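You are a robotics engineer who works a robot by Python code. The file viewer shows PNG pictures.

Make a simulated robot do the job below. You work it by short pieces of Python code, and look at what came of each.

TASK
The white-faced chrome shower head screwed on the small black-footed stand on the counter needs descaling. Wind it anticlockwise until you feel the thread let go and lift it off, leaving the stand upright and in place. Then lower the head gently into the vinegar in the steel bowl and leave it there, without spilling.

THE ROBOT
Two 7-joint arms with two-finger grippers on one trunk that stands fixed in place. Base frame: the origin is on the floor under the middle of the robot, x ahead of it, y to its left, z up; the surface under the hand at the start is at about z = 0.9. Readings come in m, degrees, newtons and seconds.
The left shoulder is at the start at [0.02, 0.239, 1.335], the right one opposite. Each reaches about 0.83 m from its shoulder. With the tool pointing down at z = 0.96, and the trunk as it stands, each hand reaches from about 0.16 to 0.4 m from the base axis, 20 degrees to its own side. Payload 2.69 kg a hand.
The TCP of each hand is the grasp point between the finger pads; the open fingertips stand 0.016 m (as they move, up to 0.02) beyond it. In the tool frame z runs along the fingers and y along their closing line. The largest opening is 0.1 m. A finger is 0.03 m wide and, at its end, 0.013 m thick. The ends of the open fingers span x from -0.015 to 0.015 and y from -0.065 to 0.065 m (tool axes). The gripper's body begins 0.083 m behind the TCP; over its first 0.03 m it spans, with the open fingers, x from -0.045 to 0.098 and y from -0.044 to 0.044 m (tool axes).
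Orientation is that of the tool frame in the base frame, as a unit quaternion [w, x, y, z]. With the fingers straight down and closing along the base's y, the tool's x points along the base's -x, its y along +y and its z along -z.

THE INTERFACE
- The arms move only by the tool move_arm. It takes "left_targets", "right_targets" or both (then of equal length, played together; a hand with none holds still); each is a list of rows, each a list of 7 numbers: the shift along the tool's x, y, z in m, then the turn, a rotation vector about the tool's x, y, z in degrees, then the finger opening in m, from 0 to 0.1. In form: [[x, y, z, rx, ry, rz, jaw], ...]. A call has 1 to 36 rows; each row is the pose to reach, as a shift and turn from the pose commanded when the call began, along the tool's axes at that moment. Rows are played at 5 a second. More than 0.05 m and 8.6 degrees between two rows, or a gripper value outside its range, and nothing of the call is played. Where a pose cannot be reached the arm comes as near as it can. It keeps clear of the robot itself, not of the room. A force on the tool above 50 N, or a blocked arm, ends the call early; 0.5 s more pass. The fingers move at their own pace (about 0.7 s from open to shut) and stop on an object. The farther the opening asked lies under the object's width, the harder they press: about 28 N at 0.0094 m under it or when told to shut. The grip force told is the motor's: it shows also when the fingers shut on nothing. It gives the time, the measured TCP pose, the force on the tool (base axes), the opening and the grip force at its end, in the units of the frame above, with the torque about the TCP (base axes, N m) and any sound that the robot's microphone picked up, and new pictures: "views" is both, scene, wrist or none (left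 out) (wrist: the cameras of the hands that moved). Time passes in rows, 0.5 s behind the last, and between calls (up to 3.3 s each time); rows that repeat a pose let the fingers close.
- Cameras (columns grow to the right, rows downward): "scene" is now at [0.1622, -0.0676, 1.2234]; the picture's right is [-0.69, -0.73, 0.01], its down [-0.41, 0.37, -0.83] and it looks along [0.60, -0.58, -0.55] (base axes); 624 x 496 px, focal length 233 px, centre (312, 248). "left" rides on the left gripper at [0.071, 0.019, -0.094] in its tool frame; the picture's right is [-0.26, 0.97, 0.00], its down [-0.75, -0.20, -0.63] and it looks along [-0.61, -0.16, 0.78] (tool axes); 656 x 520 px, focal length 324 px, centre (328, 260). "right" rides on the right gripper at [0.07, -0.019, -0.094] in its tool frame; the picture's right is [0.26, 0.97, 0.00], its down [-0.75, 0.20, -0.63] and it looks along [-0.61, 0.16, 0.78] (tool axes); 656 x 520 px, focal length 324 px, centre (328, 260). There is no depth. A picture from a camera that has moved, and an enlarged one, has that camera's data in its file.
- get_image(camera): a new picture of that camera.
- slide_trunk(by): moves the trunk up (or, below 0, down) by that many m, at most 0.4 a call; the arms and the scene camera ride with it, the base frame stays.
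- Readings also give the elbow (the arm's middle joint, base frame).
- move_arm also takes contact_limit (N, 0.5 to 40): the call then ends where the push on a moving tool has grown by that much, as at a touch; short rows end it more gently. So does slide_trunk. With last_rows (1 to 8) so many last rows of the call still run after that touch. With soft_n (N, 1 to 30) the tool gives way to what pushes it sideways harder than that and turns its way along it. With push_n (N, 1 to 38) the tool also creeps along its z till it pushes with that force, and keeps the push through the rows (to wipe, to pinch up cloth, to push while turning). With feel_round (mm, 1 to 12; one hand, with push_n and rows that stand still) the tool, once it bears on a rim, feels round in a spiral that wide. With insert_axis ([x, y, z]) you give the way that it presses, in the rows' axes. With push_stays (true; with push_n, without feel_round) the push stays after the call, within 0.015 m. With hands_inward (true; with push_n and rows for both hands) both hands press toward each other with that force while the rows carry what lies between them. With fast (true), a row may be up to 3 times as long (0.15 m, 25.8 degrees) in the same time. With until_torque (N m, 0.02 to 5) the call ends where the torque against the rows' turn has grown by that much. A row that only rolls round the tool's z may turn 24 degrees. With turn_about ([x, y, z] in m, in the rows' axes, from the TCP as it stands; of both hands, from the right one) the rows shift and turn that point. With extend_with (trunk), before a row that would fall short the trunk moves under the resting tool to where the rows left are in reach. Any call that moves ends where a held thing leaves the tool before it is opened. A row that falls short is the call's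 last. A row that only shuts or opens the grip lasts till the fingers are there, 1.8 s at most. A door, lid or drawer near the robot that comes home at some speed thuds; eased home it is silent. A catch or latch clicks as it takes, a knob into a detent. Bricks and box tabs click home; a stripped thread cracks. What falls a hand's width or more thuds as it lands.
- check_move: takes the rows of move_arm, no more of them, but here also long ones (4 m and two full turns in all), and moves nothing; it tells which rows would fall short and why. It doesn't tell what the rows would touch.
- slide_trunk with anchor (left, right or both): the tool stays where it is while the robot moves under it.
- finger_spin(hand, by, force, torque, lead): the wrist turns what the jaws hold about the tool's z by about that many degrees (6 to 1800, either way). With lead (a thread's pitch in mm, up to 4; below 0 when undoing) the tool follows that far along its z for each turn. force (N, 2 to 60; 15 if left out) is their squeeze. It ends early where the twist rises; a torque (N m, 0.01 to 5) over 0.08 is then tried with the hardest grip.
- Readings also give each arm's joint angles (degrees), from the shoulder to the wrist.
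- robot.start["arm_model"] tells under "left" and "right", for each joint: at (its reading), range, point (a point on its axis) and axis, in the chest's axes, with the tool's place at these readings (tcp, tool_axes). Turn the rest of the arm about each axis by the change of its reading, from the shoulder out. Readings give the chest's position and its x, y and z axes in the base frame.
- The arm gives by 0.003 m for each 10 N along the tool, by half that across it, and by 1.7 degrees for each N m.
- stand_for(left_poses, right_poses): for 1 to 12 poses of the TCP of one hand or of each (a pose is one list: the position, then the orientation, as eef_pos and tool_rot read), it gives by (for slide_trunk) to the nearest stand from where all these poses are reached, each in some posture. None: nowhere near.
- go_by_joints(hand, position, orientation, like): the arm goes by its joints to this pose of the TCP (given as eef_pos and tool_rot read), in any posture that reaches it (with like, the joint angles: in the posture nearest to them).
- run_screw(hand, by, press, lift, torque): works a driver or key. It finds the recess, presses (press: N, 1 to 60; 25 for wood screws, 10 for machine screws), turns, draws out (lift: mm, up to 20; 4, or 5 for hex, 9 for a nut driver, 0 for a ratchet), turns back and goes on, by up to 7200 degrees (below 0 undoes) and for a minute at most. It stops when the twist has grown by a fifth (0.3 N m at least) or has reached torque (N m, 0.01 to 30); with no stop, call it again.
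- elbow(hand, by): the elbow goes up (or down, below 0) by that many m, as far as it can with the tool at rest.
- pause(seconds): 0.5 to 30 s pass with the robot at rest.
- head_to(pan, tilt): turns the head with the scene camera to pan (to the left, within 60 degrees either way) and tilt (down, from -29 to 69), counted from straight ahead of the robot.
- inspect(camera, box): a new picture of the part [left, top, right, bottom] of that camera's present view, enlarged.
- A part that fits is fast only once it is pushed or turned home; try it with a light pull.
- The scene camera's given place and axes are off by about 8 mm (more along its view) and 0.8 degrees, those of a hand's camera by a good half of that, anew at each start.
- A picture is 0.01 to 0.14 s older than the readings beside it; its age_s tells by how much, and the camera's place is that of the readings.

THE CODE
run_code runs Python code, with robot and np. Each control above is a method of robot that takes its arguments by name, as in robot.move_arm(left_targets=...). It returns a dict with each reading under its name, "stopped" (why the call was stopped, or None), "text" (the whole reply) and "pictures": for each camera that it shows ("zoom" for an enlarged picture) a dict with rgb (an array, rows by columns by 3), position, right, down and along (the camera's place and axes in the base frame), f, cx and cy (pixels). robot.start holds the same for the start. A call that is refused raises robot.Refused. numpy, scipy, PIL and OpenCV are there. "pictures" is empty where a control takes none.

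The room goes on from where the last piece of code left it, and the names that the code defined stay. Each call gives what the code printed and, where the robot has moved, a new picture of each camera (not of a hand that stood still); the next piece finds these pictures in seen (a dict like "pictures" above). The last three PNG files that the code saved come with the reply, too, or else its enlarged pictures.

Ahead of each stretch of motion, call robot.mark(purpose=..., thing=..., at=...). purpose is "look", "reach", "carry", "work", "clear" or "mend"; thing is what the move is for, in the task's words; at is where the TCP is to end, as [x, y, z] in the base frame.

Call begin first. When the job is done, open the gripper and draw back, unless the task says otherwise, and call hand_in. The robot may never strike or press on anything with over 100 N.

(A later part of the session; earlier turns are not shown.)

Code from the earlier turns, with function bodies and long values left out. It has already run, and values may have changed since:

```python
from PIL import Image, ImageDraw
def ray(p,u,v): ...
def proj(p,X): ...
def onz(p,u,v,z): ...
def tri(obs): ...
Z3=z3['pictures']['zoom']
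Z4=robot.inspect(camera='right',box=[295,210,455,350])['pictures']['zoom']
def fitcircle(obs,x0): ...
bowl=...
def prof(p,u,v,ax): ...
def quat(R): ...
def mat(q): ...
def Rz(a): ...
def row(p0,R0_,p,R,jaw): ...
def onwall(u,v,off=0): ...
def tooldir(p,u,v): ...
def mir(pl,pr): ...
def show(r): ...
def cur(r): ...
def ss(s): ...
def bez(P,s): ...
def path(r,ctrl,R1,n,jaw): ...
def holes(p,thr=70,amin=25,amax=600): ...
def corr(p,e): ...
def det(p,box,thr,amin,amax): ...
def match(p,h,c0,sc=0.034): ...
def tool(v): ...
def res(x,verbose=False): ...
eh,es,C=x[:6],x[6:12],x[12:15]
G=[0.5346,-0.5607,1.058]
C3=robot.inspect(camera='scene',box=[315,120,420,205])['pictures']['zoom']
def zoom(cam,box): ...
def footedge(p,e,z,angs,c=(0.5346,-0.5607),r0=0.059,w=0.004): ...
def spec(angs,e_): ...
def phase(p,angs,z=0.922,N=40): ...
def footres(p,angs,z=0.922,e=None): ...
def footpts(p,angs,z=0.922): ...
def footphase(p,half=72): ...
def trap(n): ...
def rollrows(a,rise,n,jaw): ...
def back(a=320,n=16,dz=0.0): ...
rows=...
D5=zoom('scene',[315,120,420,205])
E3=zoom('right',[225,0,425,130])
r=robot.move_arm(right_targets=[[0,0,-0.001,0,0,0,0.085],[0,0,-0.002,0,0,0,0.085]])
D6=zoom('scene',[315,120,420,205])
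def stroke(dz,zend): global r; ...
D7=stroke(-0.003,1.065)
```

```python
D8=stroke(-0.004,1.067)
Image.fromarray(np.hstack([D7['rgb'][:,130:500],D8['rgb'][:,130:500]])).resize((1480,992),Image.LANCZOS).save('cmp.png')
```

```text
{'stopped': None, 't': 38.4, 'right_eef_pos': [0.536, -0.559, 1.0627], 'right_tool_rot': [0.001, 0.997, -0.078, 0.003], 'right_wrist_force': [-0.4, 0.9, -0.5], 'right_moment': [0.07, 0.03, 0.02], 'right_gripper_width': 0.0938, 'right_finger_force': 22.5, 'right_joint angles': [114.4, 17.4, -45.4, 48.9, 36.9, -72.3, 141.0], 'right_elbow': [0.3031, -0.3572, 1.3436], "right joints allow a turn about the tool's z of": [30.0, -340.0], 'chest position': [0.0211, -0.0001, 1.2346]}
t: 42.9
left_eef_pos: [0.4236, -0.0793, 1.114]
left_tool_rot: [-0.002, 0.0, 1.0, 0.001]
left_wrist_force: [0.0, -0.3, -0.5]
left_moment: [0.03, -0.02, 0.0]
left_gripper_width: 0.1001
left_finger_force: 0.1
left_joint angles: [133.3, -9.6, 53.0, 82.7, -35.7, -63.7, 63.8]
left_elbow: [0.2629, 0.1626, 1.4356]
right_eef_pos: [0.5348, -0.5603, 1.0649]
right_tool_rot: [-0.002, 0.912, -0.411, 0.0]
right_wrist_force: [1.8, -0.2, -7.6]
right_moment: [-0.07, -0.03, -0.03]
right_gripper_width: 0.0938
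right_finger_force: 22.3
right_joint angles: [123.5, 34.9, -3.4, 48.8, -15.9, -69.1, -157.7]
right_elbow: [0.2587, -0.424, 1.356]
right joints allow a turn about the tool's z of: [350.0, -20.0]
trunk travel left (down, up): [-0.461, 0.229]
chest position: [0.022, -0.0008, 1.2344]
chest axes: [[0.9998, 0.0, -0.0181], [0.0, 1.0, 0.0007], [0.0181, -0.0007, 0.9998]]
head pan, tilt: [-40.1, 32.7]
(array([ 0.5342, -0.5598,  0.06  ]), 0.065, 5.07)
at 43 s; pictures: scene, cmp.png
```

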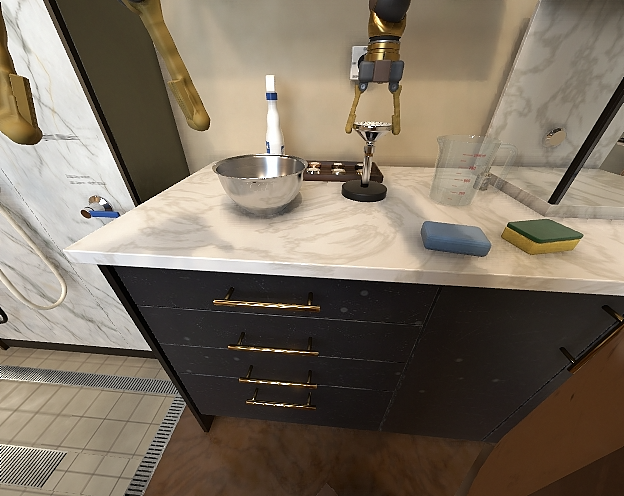

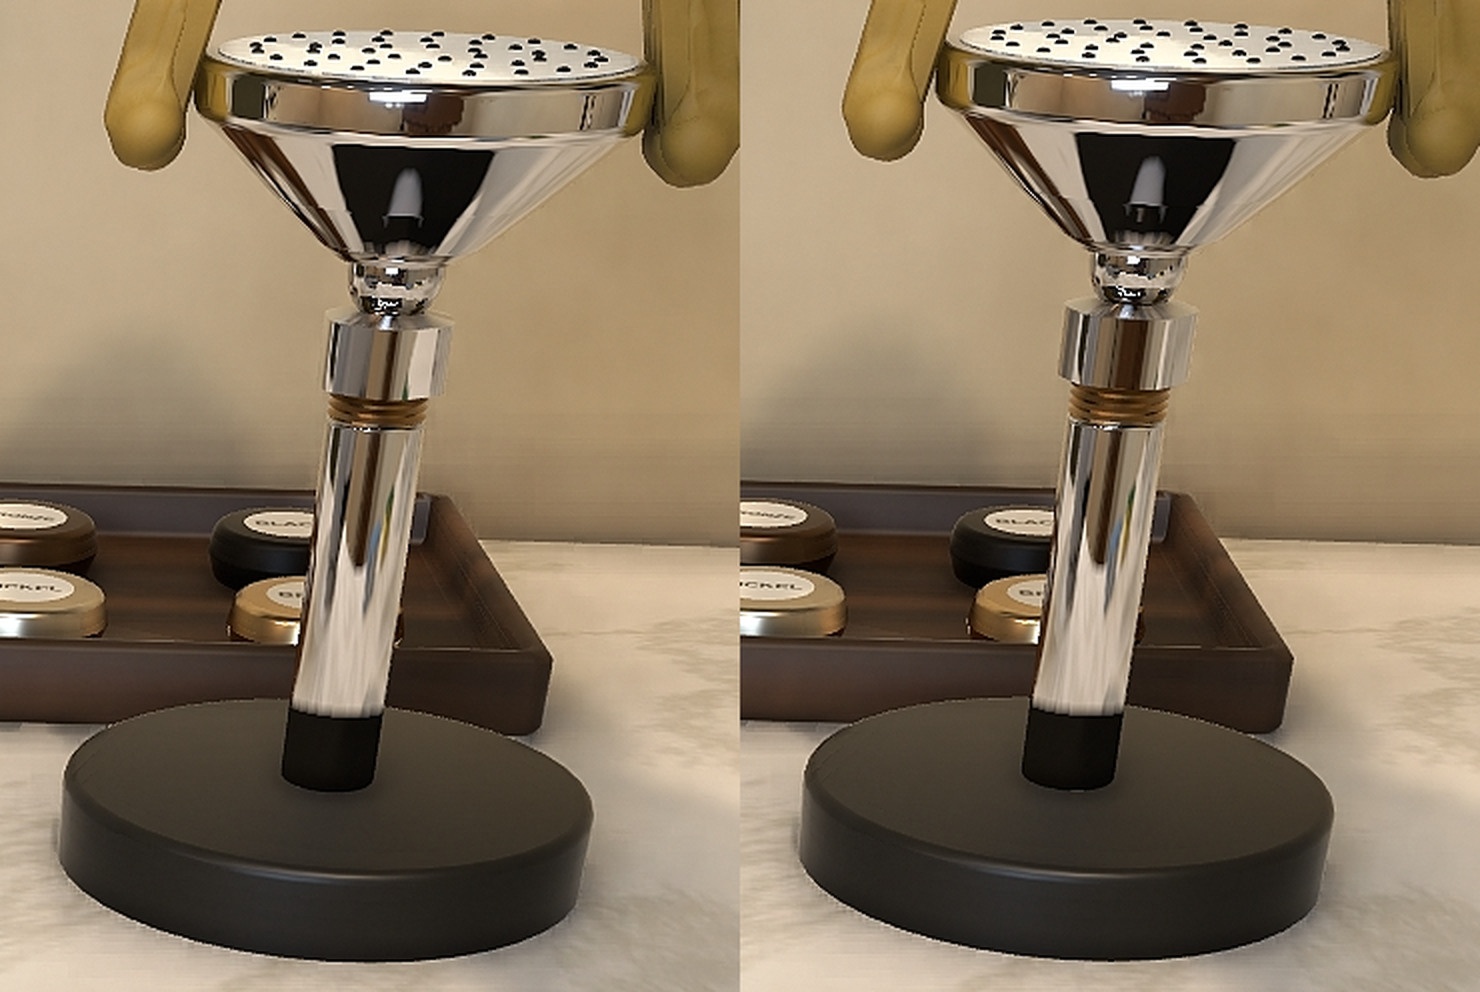

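```python
D9=stroke(-0.0037,1.069)
Image.fromarray(np.hstack([D8['rgb'][:,130:500],D9['rgb'][:,130:500]])).resize((1480,992),Image.LANCZOS).save('cmp.png')
```

```text
{'stopped': None, 't': 48.2, 'right_eef_pos': [0.5343, -0.559, 1.0638], 'right_tool_rot': [0.0, 0.997, -0.079, 0.003], 'right_wrist_force': [-0.5, 0.5, -0.6], 'right_moment': [-0.15, 0.04, 0.01], 'right_gripper_width': 0.0947, 'right_finger_force': 23.8, 'right_joint angles': [115.0, 17.1, -45.6, 49.8, 36.9, -72.0, 140.7], 'right_elbow': [0.302, -0.3522, 1.3397], "right joints allow a turn about the tool's z of": [30.0, -340.0], 'chest position': [0.0213, -0.0001, 1.2345]}
t: 52.9
left_eef_pos: [0.4232, -0.0787, 1.1142]
left_tool_rot: [-0.002, 0.0, 1.0, 0.001]
left_wrist_force: [0.3, -0.1, 0.5]
left_moment: [0.0, 0.0, -0.02]
left_gripper_width: 0.1001
left_finger_force: 0.1
left_joint angles: [133.2, -9.7, 52.9, 82.7, -35.8, -63.6, 63.8]
left_elbow: [0.2618, 0.1628, 1.4385]
right_eef_pos: [0.534, -0.5593, 1.0665]
right_tool_rot: [-0.001, 0.912, -0.411, -0.001]
right_wrist_force: [-0.6, 2.8, -6.1]
right_moment: [0.02, 0.06, -0.01]
right_gripper_width: 0.0946
right_finger_force: 23.6
right_joint angles: [123.7, 36.0, -1.0, 49.1, -18.9, -69.4, -156.4]
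right_elbow: [0.2547, -0.4269, 1.3516]
right joints allow a turn about the tool's z of: [350.0, -20.0]
trunk travel left (down, up): [-0.461, 0.229]
chest position: [0.0218, -0.0009, 1.2357]
chest axes: [[0.9998, 0.0, -0.0177], [0.0, 1.0, 0.0002], [0.0177, -0.0002, 0.9998]]
head pan, tilt: [-40.1, 32.7]
(array([ 0.5342, -0.5591,  0.0598]), 0.065, 4.9)
at 53 s; pictures: scene, cmp.png
```

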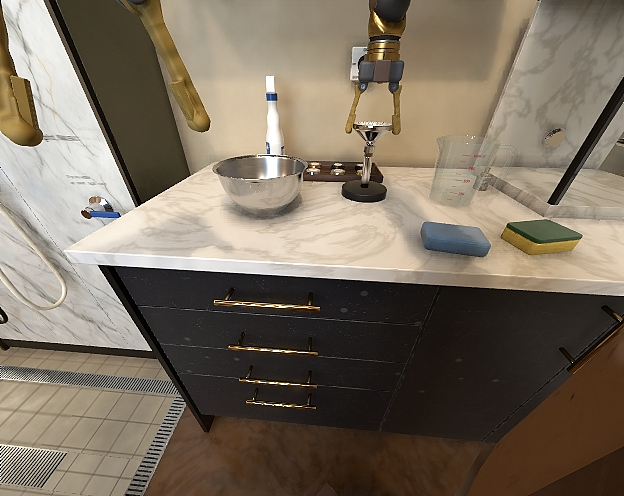

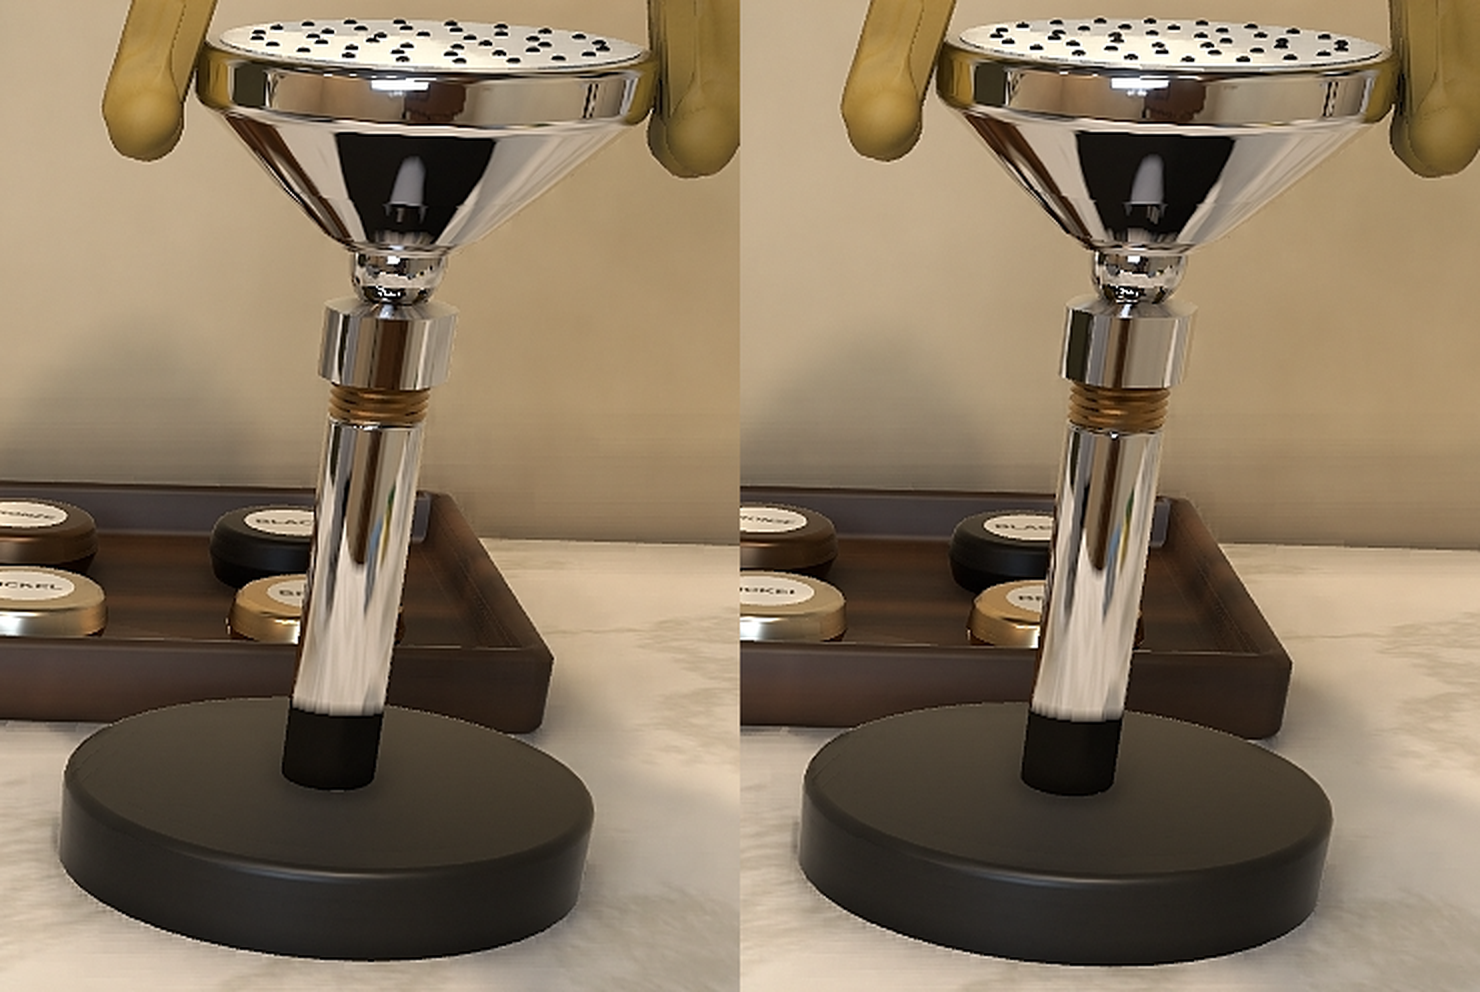

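```python
D10=stroke(-0.003,1.071)
Image.fromarray(np.hstack([D9['rgb'][:,130:500],D10['rgb'][:,130:500]])).resize((1480,992),Image.LANCZOS).save('cmp.png')
```

```text
{'stopped': None, 't': 57.9, 'right_eef_pos': [0.5348, -0.5593, 1.0673], 'right_tool_rot': [-0.002, 0.997, -0.08, 0.001], 'right_wrist_force': [-0.2, -1.9, 0.3], 'right_moment': [0.08, 0.0, -0.02], 'right_gripper_width': 0.0939, 'right_finger_force': 22.3, 'right_joint angles': [115.1, 18.2, -43.7, 48.2, 34.5, -72.6, 142.1], 'right_elbow': [0.3, -0.3576, 1.34], "right joints allow a turn about the tool's z of": [30.0, -340.0], 'chest position': [0.0214, -0.0012, 1.2358]}
t: 62.8
left_eef_pos: [0.4236, -0.0793, 1.1138]
left_tool_rot: [-0.002, 0.0, 1.0, 0.001]
left_wrist_force: [0.5, 0.2, 0.2]
left_moment: [0.01, 0.01, -0.03]
left_gripper_width: 0.1001
left_finger_force: 0.0
left_joint angles: [133.2, -9.6, 52.9, 82.8, -35.8, -63.5, 63.8]
left_elbow: [0.2609, 0.1628, 1.4381]
right_eef_pos: [0.5349, -0.5616, 1.0686]
right_tool_rot: [-0.002, 0.911, -0.413, 0.001]
right_wrist_force: [0.5, -0.6, -9.2]
right_moment: [-0.01, 0.07, 0.0]
right_gripper_width: 0.0939
right_finger_force: 21.5
right_joint angles: [123.9, 36.5, 0.1, 48.8, -20.1, -69.9, -155.7]
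right_elbow: [0.2501, -0.4299, 1.3544]
right joints allow a turn about the tool's z of: [350.0, -20.0]
trunk travel left (down, up): [-0.462, 0.228]
chest position: [0.023, -0.0009, 1.235]
chest axes: [[0.9998, 0.0, -0.0182], [0.0, 1.0, 0.0009], [0.0182, -0.0009, 0.9998]]
head pan, tilt: [-40.1, 32.7]
(array([ 0.5338, -0.5603,  0.0598]), 0.054, 4.93)
at 63 s; pictures: scene, cmp.png
```

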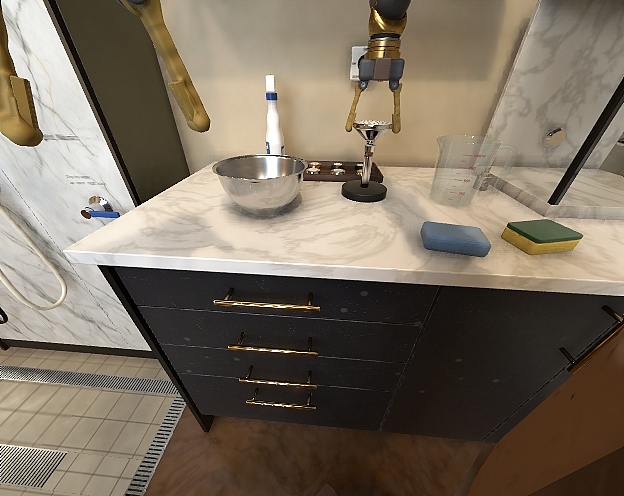

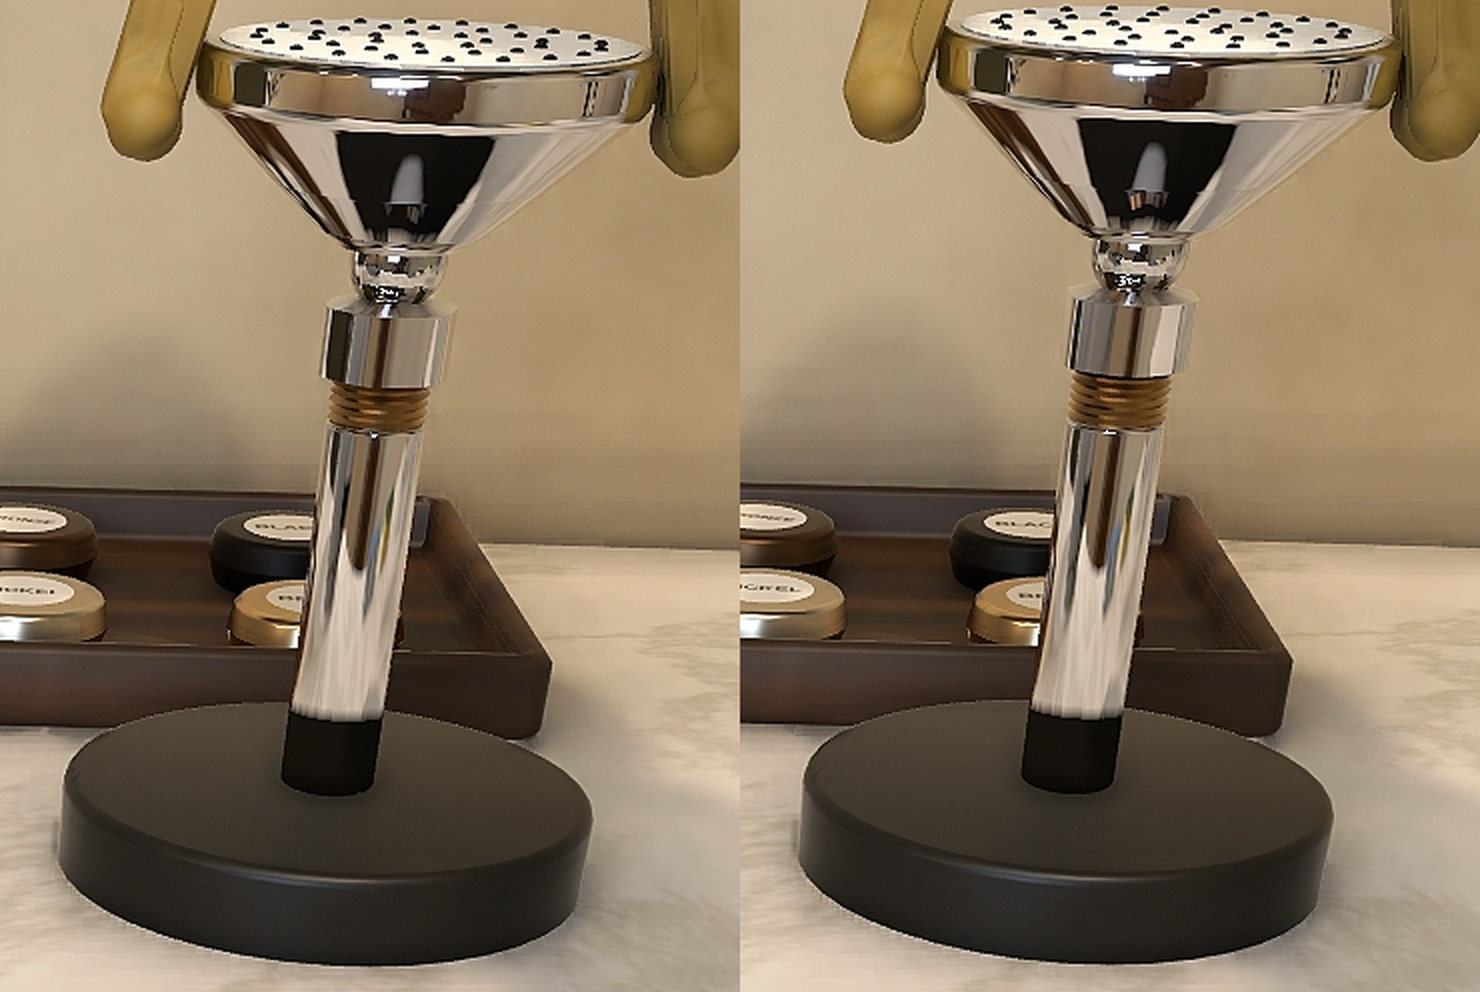

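```python
robot.mark(purpose='work',thing='shower head',at=[G[0],G[1],1.072])
rows=[[0,0,0,0,0,0,0.1]]+[[0,0,float(0.004*s**3),0,0,float(220*s),0.1] for s in trap(12)];rows.append(rows[-1][:6]+[0.085])
r=robot.move_arm(right_targets=rows);show(r)
if r['stopped'] is None and 0.09<r['right_gripper_width']<0.098:
    rows=rollrows(-130,0.0015,9,0.085);rows[-1][2]-=0.0015;rows.append([0,0,-0.0047,0,0,-130,0.085])
    r=robot.move_arm(right_targets=rows);print(r['text'])
D11=zoom('scene',[315,115,420,200]);E=zoom('right',[225,0,425,130]);print(footphase(E))
Image.fromarray(np.hstack([D10['rgb'][:,130:500],D11['rgb'][:,130:500]])).resize((1480,992),Image.LANCZOS).save('cmp.png')
```

```text
{'stopped': None, 't': 67.8, 'right_eef_pos': [0.5342, -0.5602, 1.069], 'right_tool_rot': [0.0, 0.701, 0.713, 0.0], 'right_wrist_force': [-0.9, 1.7, 0.4], 'right_moment': [0.0, 0.03, 0.0], 'right_gripper_width': 0.0934, 'right_finger_force': 20.2, 'right_joint angles': [119.5, 22.9, -31.0, 48.4, 18.2, -69.8, 48.2], 'right_elbow': [0.2848, -0.3748, 1.3577], "right joints allow a turn about the tool's z of": [130.0, -240.0], 'chest position': [0.0207, 0.0001, 1.2342]}
t: 70.2
left_eef_pos: [0.4235, -0.0792, 1.1155]
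left_tool_rot: [-0.002, 0.0, 1.0, 0.001]
left_wrist_force: [0.5, 0.2, -0.2]
left_moment: [0.01, -0.03, 0.04]
left_gripper_width: 0.1001
left_finger_force: 0.1
left_joint angles: [133.2, -9.6, 52.9, 82.8, -35.8, -63.5, 63.8]
left_elbow: [0.2609, 0.1628, 1.4381]
right_eef_pos: [0.5344, -0.5597, 1.0732]
right_tool_rot: [0.001, -0.352, 0.936, -0.001]
right_wrist_force: [0.9, -0.3, -2.7]
right_moment: [0.0, 0.04, 0.0]
right_gripper_width: 0.0934
right_finger_force: 20.4
right_joint angles: [123.6, 31.7, -10.6, 48.4, -7.7, -69.0, -71.1]
right_elbow: [0.2599, -0.4126, 1.3609]
right joints allow a turn about the tool's z of: [260.0, -110.0]
trunk travel left (down, up): [-0.462, 0.228]
chest position: [0.0211, -0.0002, 1.2342]
chest axes: [[0.9998, 0.0, -0.0176], [0.0, 1.0, 0.0003], [0.0176, -0.0003, 0.9998]]
head pan, tilt: [-40.1, 32.7]
(array([ 0.5349, -0.5587,  0.0601]), 0.061, 5.04)
at 70 s; pictures: scene, right, cmp.png
```

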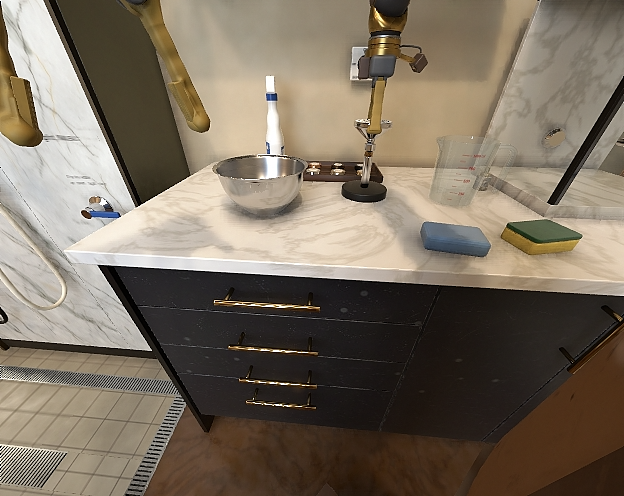

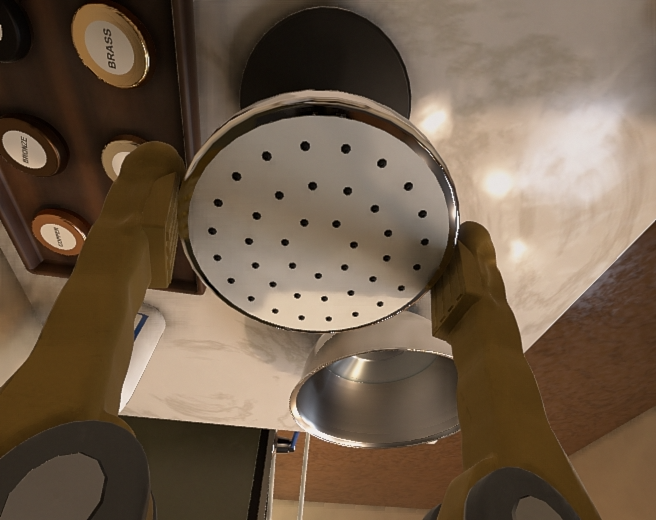

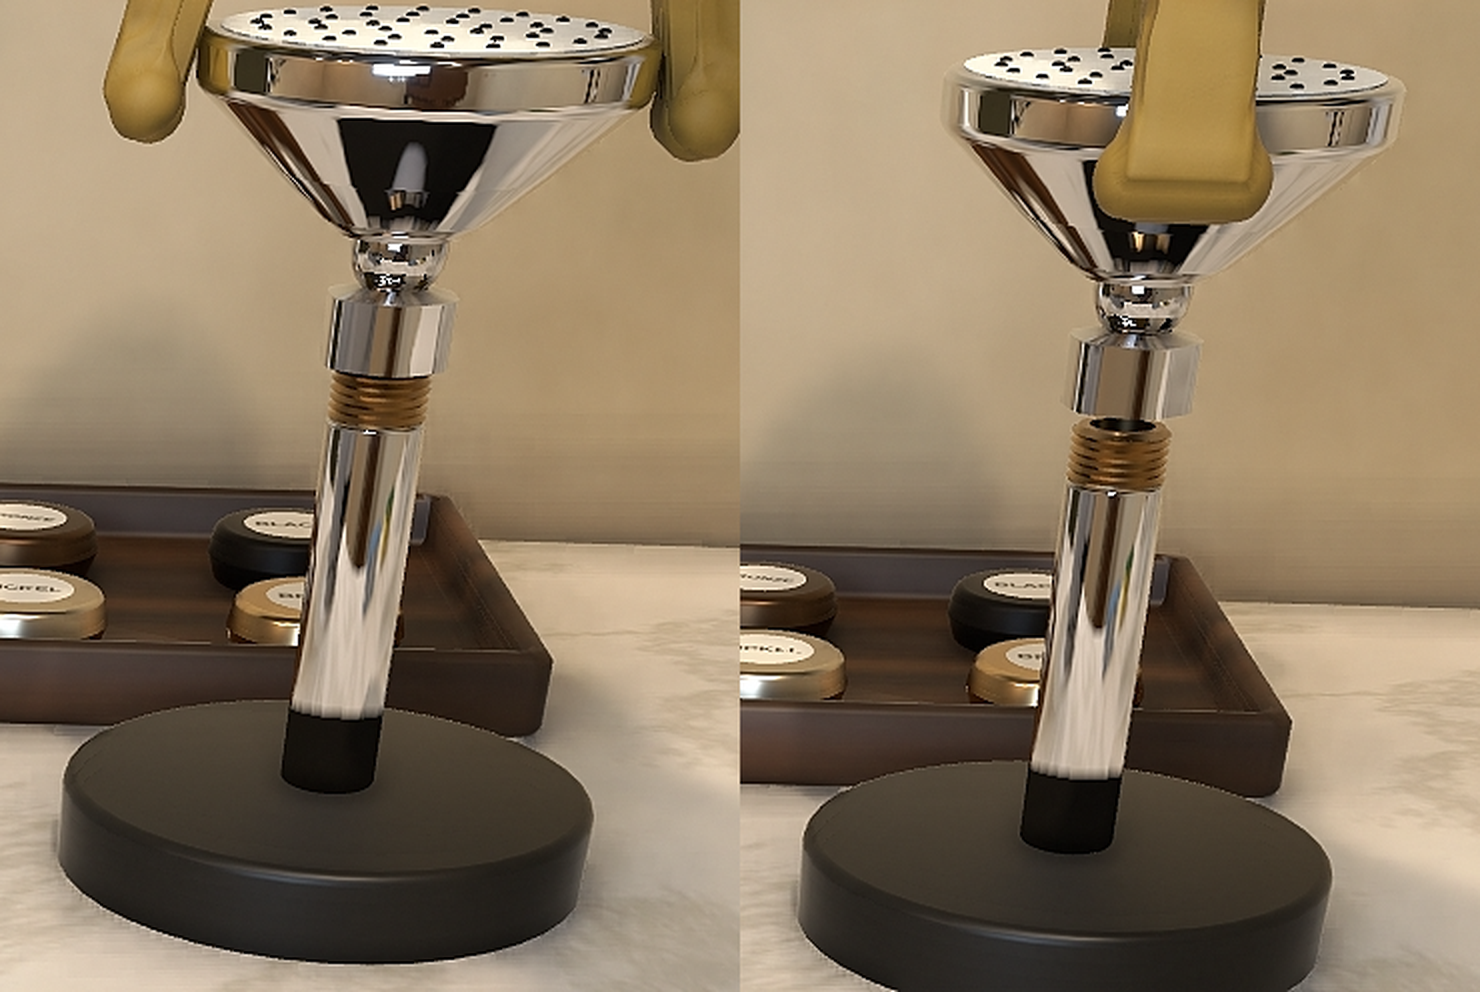

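```python
K=zoom('right',[280,300,470,460])
bw=[(corr(Z3,es),bowl[0][1]),(corr(Z4,eh),bowl[1][1])]
print(fitcircle(bw,[0.62,-0.31,1.0,0.1]))
bw.append((corr(seen['right'],eh),[(290,403),(375,447),(400,347),(320,367),(440,440),(310,433)]))
bx,_=fitcircle(bw,[0.62,-0.31,1.0,0.1]);print(bx,_)
Z4c=corr(Z4,eh);Z3c=corr(Z3,es)
for z in (0.905,0.91): print('floor centre',onz(Z4c,326,186,z))
print('liquid',fitcircle([(Z4c,[(173,215),(215,293),(310,323),(420,293),(487,200)]),(Z3c,[(222,290),(270,266),(350,254),(430,265)])],[0.62,-0.31,0.935,0.07]))
```

```text
(array([ 0.6257, -0.3114,  1.0046,  0.0996]), np.float64(0.5473791003736872))
[ 0.6243 -0.311   1.0054  0.0995] 0.8810489368986245
floor centre [ 0.6352 -0.3049  0.905 ]
floor centre [ 0.6315 -0.3069  0.91  ]
liquid (array([ 0.6257, -0.3111,  0.9371,  0.071 ]), np.float64(0.283084615105986))
at 70 s; pictures: 092_zoom.png
```

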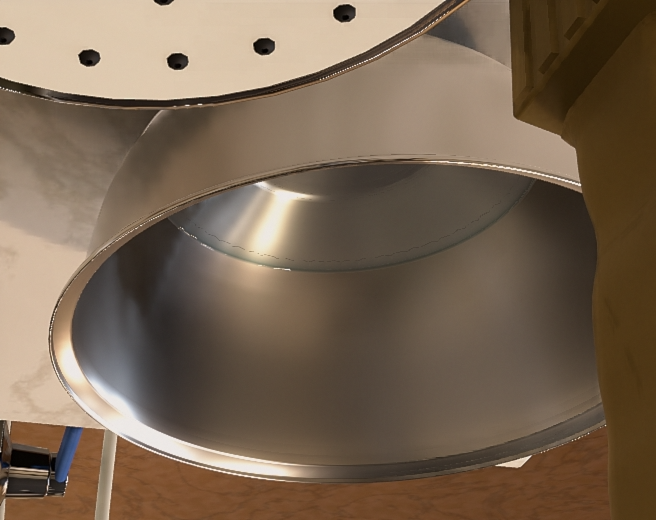

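```python
Bc=[0.623,-0.311]
p,Rn=cur(r)
robot.mark(purpose='carry',thing='shower head',at=[Bc[0],Bc[1],0.972])
ctrl=[[p[0],p[1],1.115],[p[0],p[1],1.125],[Bc[0]-0.01,Bc[1],1.125],[Bc[0],Bc[1],1.125],[Bc[0],Bc[1],1.09],[Bc[0],Bc[1],1.035],[Bc[0],Bc[1],1.0]]
rows=path(r,ctrl,Rn,24,0.085)
print(np.array([p+Rn@np.array(w[:3]) for w in rows]))
c=robot.check_move(right_targets=rows+[row(p,Rn,[Bc[0],Bc[1],0.96],Rn,0.085)])['text'];print(c)
if 'every row' in c:
    r=robot.move_arm(right_targets=rows);show(r)
    K2=zoom('scene',[195,110,335,222])
```

```text
[[ 0.5344 -0.5597  1.0747]
 [ 0.5344 -0.5596  1.0787]
 [ 0.5346 -0.5591  1.0846]
 [ 0.5353 -0.5569  1.0915]
 [ 0.5372 -0.551   1.0986]
 [ 0.541  -0.5394  1.1052]
 [ 0.5472 -0.5205  1.1108]
 [ 0.5559 -0.4943  1.115 ]
 [ 0.5666 -0.4626  1.1176]
 [ 0.5783 -0.4286  1.1181]
 [ 0.5899 -0.3958  1.1165]
 [ 0.6002 -0.3673  1.1124]
 [ 0.6085 -0.3452  1.1057]
 [ 0.6147 -0.3296  1.0964]
 [ 0.6187 -0.32    1.0849]
 [ 0.621  -0.3148  1.0717]
 [ 0.6222 -0.3123  1.0577]
 [ 0.6227 -0.3114  1.0438]
 [ 0.6229 -0.3111  1.0309]
 [ 0.623  -0.311   1.0199]
 [ 0.623  -0.311   1.0112]
 [ 0.623  -0.311   1.005 ]
 [ 0.623  -0.311   1.0013]
 [ 0.623  -0.311   1.    ]]
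every row is in reach
{'stopped': None, 't': 75.5, 'right_eef_pos': [0.6254, -0.3119, 1.0007], 'right_tool_rot': [0.003, -0.351, 0.936, -0.002], 'right_wrist_force': [0.1, -0.4, -3.0], 'right_moment': [-0.01, 0.0, -0.03], 'right_gripper_width': 0.0934, 'right_finger_force': 20.7, 'right_joint angles': [112.5, 6.0, -4.0, 50.3, 1.8, -60.7, -49.1], 'right_elbow': [0.3263, -0.2744, 1.331], "right joints allow a turn about the tool's z of": [230.0, -130.0], 'chest position': [0.0211, -0.0001, 1.2338]}
at 75 s; pictures: scene, right, 095_zoom.png
```

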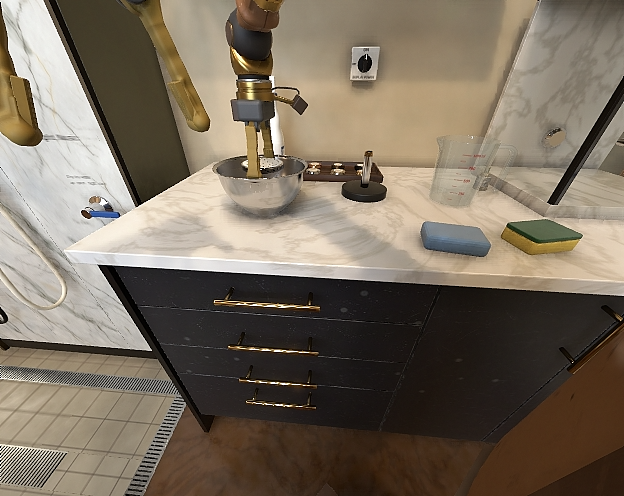

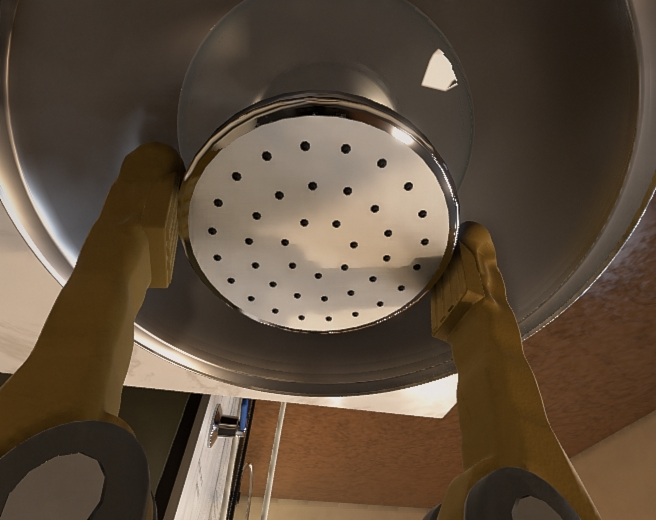

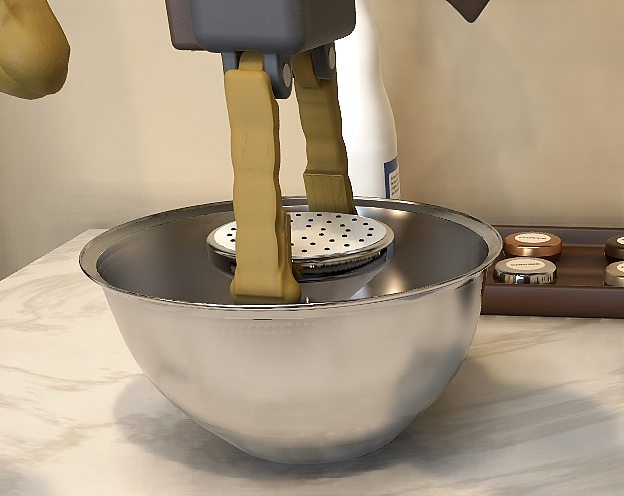

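```python
robot.mark(purpose='carry',thing='shower head',at=[0.625,-0.312,0.97])
ds=np.cumsum([0.002,0.003,0.004,0.004,0.004,0.003,0.002]+[0.0014]*18)
r=robot.move_arm(right_targets=[[0,0,float(d),0,0,0,0.085] for d in ds],contact_limit=2.5);print(r['text'])
K3=zoom('scene',[195,110,335,222])
```

```text
t: 80.1
left_eef_pos: [0.4229, -0.0774, 1.1141]
left_tool_rot: [-0.001, 0.0, 1.0, 0.001]
left_wrist_force: [-0.6, 0.3, 0.8]
left_moment: [0.0, -0.03, -0.02]
left_gripper_width: 0.1001
left_finger_force: 0.0
left_joint angles: [133.3, -9.5, 52.9, 83.2, -35.8, -63.3, 63.9]
left_elbow: [0.2609, 0.1628, 1.4381]
right_eef_pos: [0.623, -0.3116, 0.9646]
right_tool_rot: [0.002, -0.352, 0.936, 0.001]
right_wrist_force: [-0.1, -0.1, -2.7]
right_moment: [-0.01, -0.03, -0.02]
right_gripper_width: 0.0934
right_finger_force: 21.0
right_joint angles: [108.1, 6.3, -3.5, 48.5, 1.9, -58.3, -49.2]
right_elbow: [0.3331, -0.276, 1.3076]
right joints allow a turn about the tool's z of: [230.0, -130.0]
trunk travel left (down, up): [-0.461, 0.229]
chest position: [0.0209, -0.0, 1.2338]
chest axes: [[0.9998, 0.0, -0.0175], [0.0, 1.0, 0.0001], [0.0175, -0.0001, 0.9998]]
head pan, tilt: [-40.1, 32.7]
stopped in row 20 (right hand): the force on the tool changed by as much as was asked; the commanded pose now lies on the row's line, as far along as the tool got
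at 80 s; pictures: scene, right, 098_zoom.png
```

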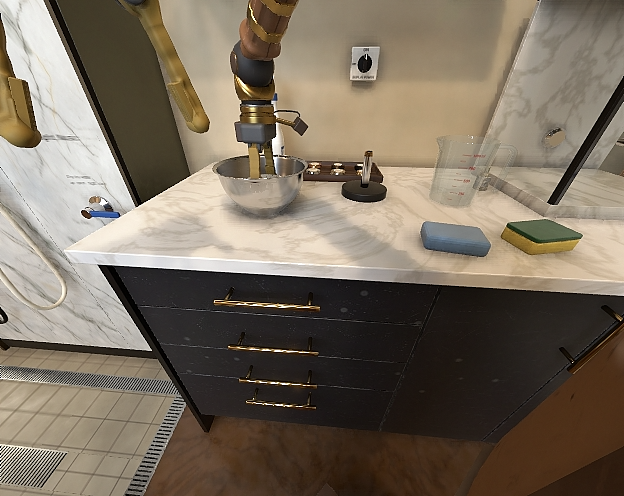

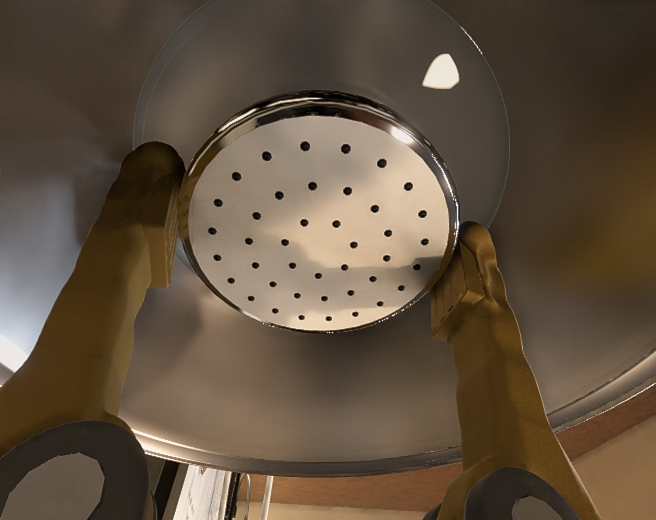

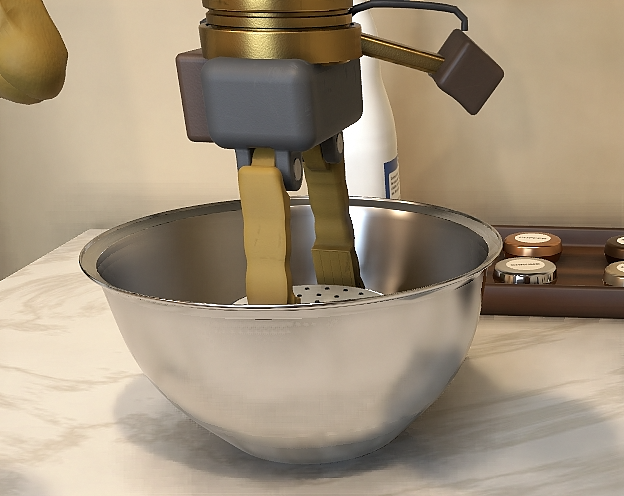

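```python
robot.mark(purpose='carry',thing='shower head',at=[0.623,-0.312,0.963])
r=robot.move_arm(right_targets=[[0,0,d,0,0,0,0.085] for d in (0.0012,0.002,0.0024)]);show(r)
```

```text
{'stopped': None, 't': 80.8, 'right_eef_pos': [0.6251, -0.3101, 0.9641], 'right_tool_rot': [0.003, -0.352, 0.936, 0.001], 'right_wrist_force': [-0.2, 0.9, 1.0], 'right_moment': [0.0, -0.01, -0.01], 'right_gripper_width': 0.0934, 'right_finger_force': 21.3, 'right_joint angles': [107.8, 6.2, -3.4, 48.0, 2.0, -58.5, -49.2], 'right_elbow': [0.3364, -0.2747, 1.3044], "right joints allow a turn about the tool's z of": [230.0, -130.0], 'chest position': [0.0208, 0.0001, 1.2339]}
at 81 s; pictures: scene
```

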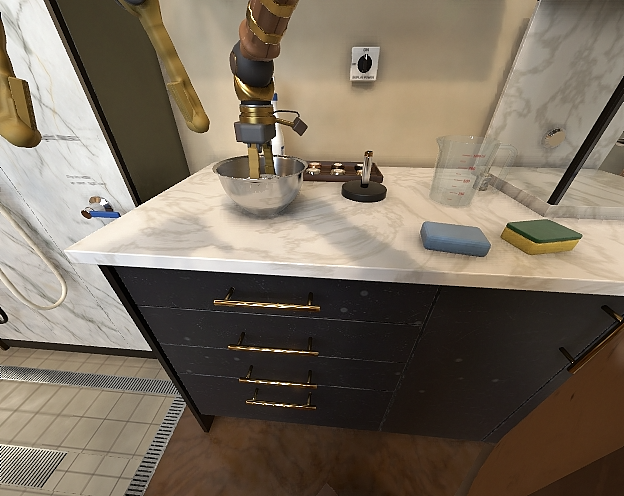

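```python
p,Rn=cur(r);end=[0.54,-0.34,1.15]
robot.mark(purpose='clear',thing='shower head',at=end)
rows=[[0,0,0,0,0,0,0.1]]+path(r,[[p[0],p[1],1.0],[p[0],p[1],1.05],[p[0],p[1],1.10],[p[0],p[1],1.14],end],Rn,13,0.1)
print(np.array([p+Rn@np.array(w[:3]) for w in rows]))
r=robot.move_arm(right_targets=rows);print(r['text'])
zoom('scene',[195,110,415,240]);zoom('right',[130,60,480,360]);zoom('left',[60,270,280,440])
```

```text
[[ 0.6251 -0.3101  0.9641]
 [ 0.6251 -0.3101  0.9672]
 [ 0.6251 -0.3101  0.9761]
 [ 0.6251 -0.3101  0.9906]
 [ 0.6251 -0.3101  1.0102]
 [ 0.6248 -0.3102  1.0338]
 [ 0.6237 -0.3106  1.0594]
 [ 0.6205 -0.3117  1.0848]
 [ 0.6136 -0.3141  1.1075]
 [ 0.6014 -0.3184  1.1256]
 [ 0.5839 -0.3246  1.1382]
 [ 0.5639 -0.3316  1.1456]
 [ 0.5469 -0.3376  1.1491]
 [ 0.54   -0.34    1.15  ]]
t: 84.5
left_eef_pos: [0.4231, -0.0775, 1.1141]
left_tool_rot: [-0.002, 0.0, 1.0, 0.001]
left_wrist_force: [-0.8, 0.1, 0.5]
left_moment: [0.0, 0.01, 0.01]
left_gripper_width: 0.1001
left_finger_force: 0.1
left_joint angles: [133.3, -9.5, 52.9, 83.1, -35.8, -63.3, 63.8]
left_elbow: [0.2609, 0.1628, 1.4381]
right_eef_pos: [0.5386, -0.3394, 1.1473]
right_tool_rot: [0.004, -0.353, 0.936, -0.004]
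right_wrist_force: [-0.2, 0.0, 0.0]
right_moment: [0.02, -0.02, 0.02]
right_gripper_width: 0.0996
right_finger_force: 0.1
right_joint angles: [142.3, 8.4, -7.4, 78.2, -2.1, -61.9, -51.3]
right_elbow: [0.2363, -0.29, 1.4709]
right joints allow a turn about the tool's z of: [210.0, -150.0]
trunk travel left (down, up): [-0.461, 0.229]
chest position: [0.0209, -0.0, 1.2338]
chest axes: [[0.9998, 0.0, -0.0174], [0.0, 1.0, 0.0], [0.0174, 0.0, 0.9998]]
head pan, tilt: [-40.1, 32.7]
at 84 s; pictures: scene, right, 103_zoom.png, 104_zoom.png, 105_zoom.png
```

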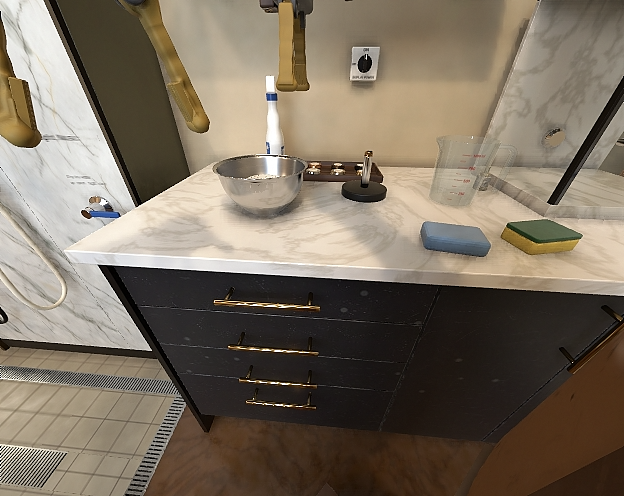

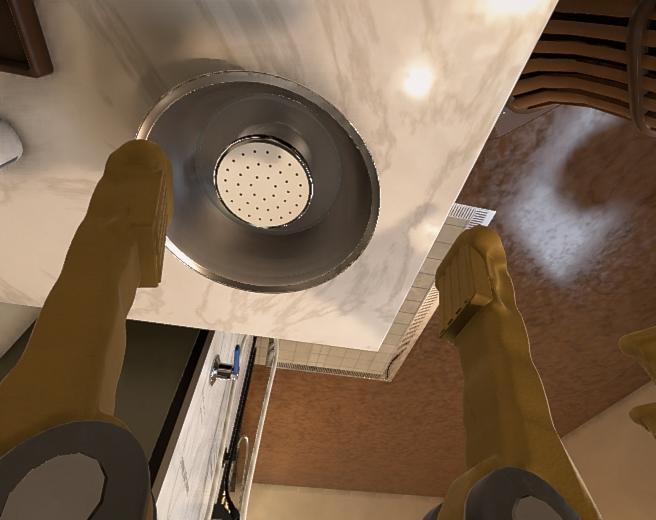

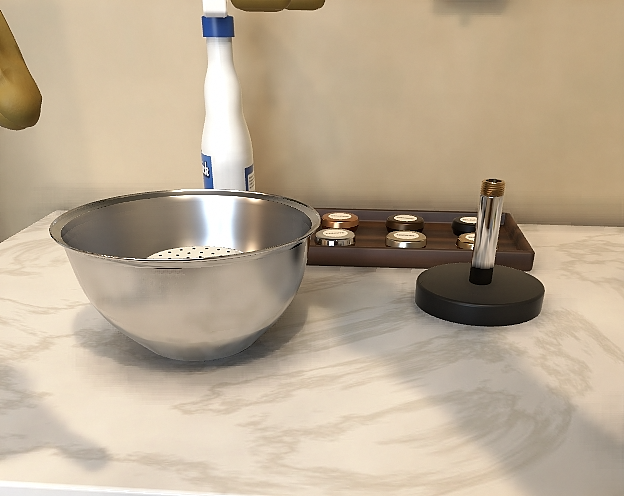

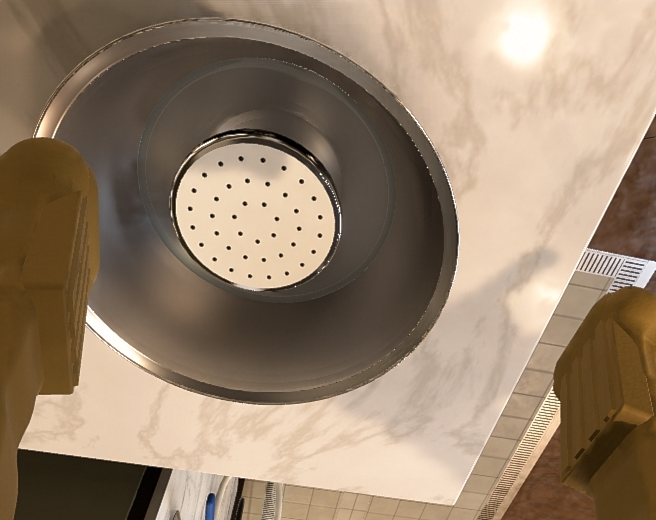

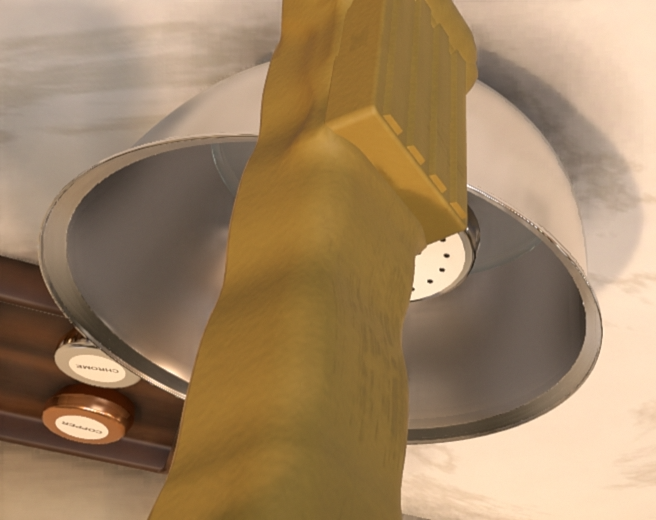

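Request:
hand_in()

```text
Handed in.
```

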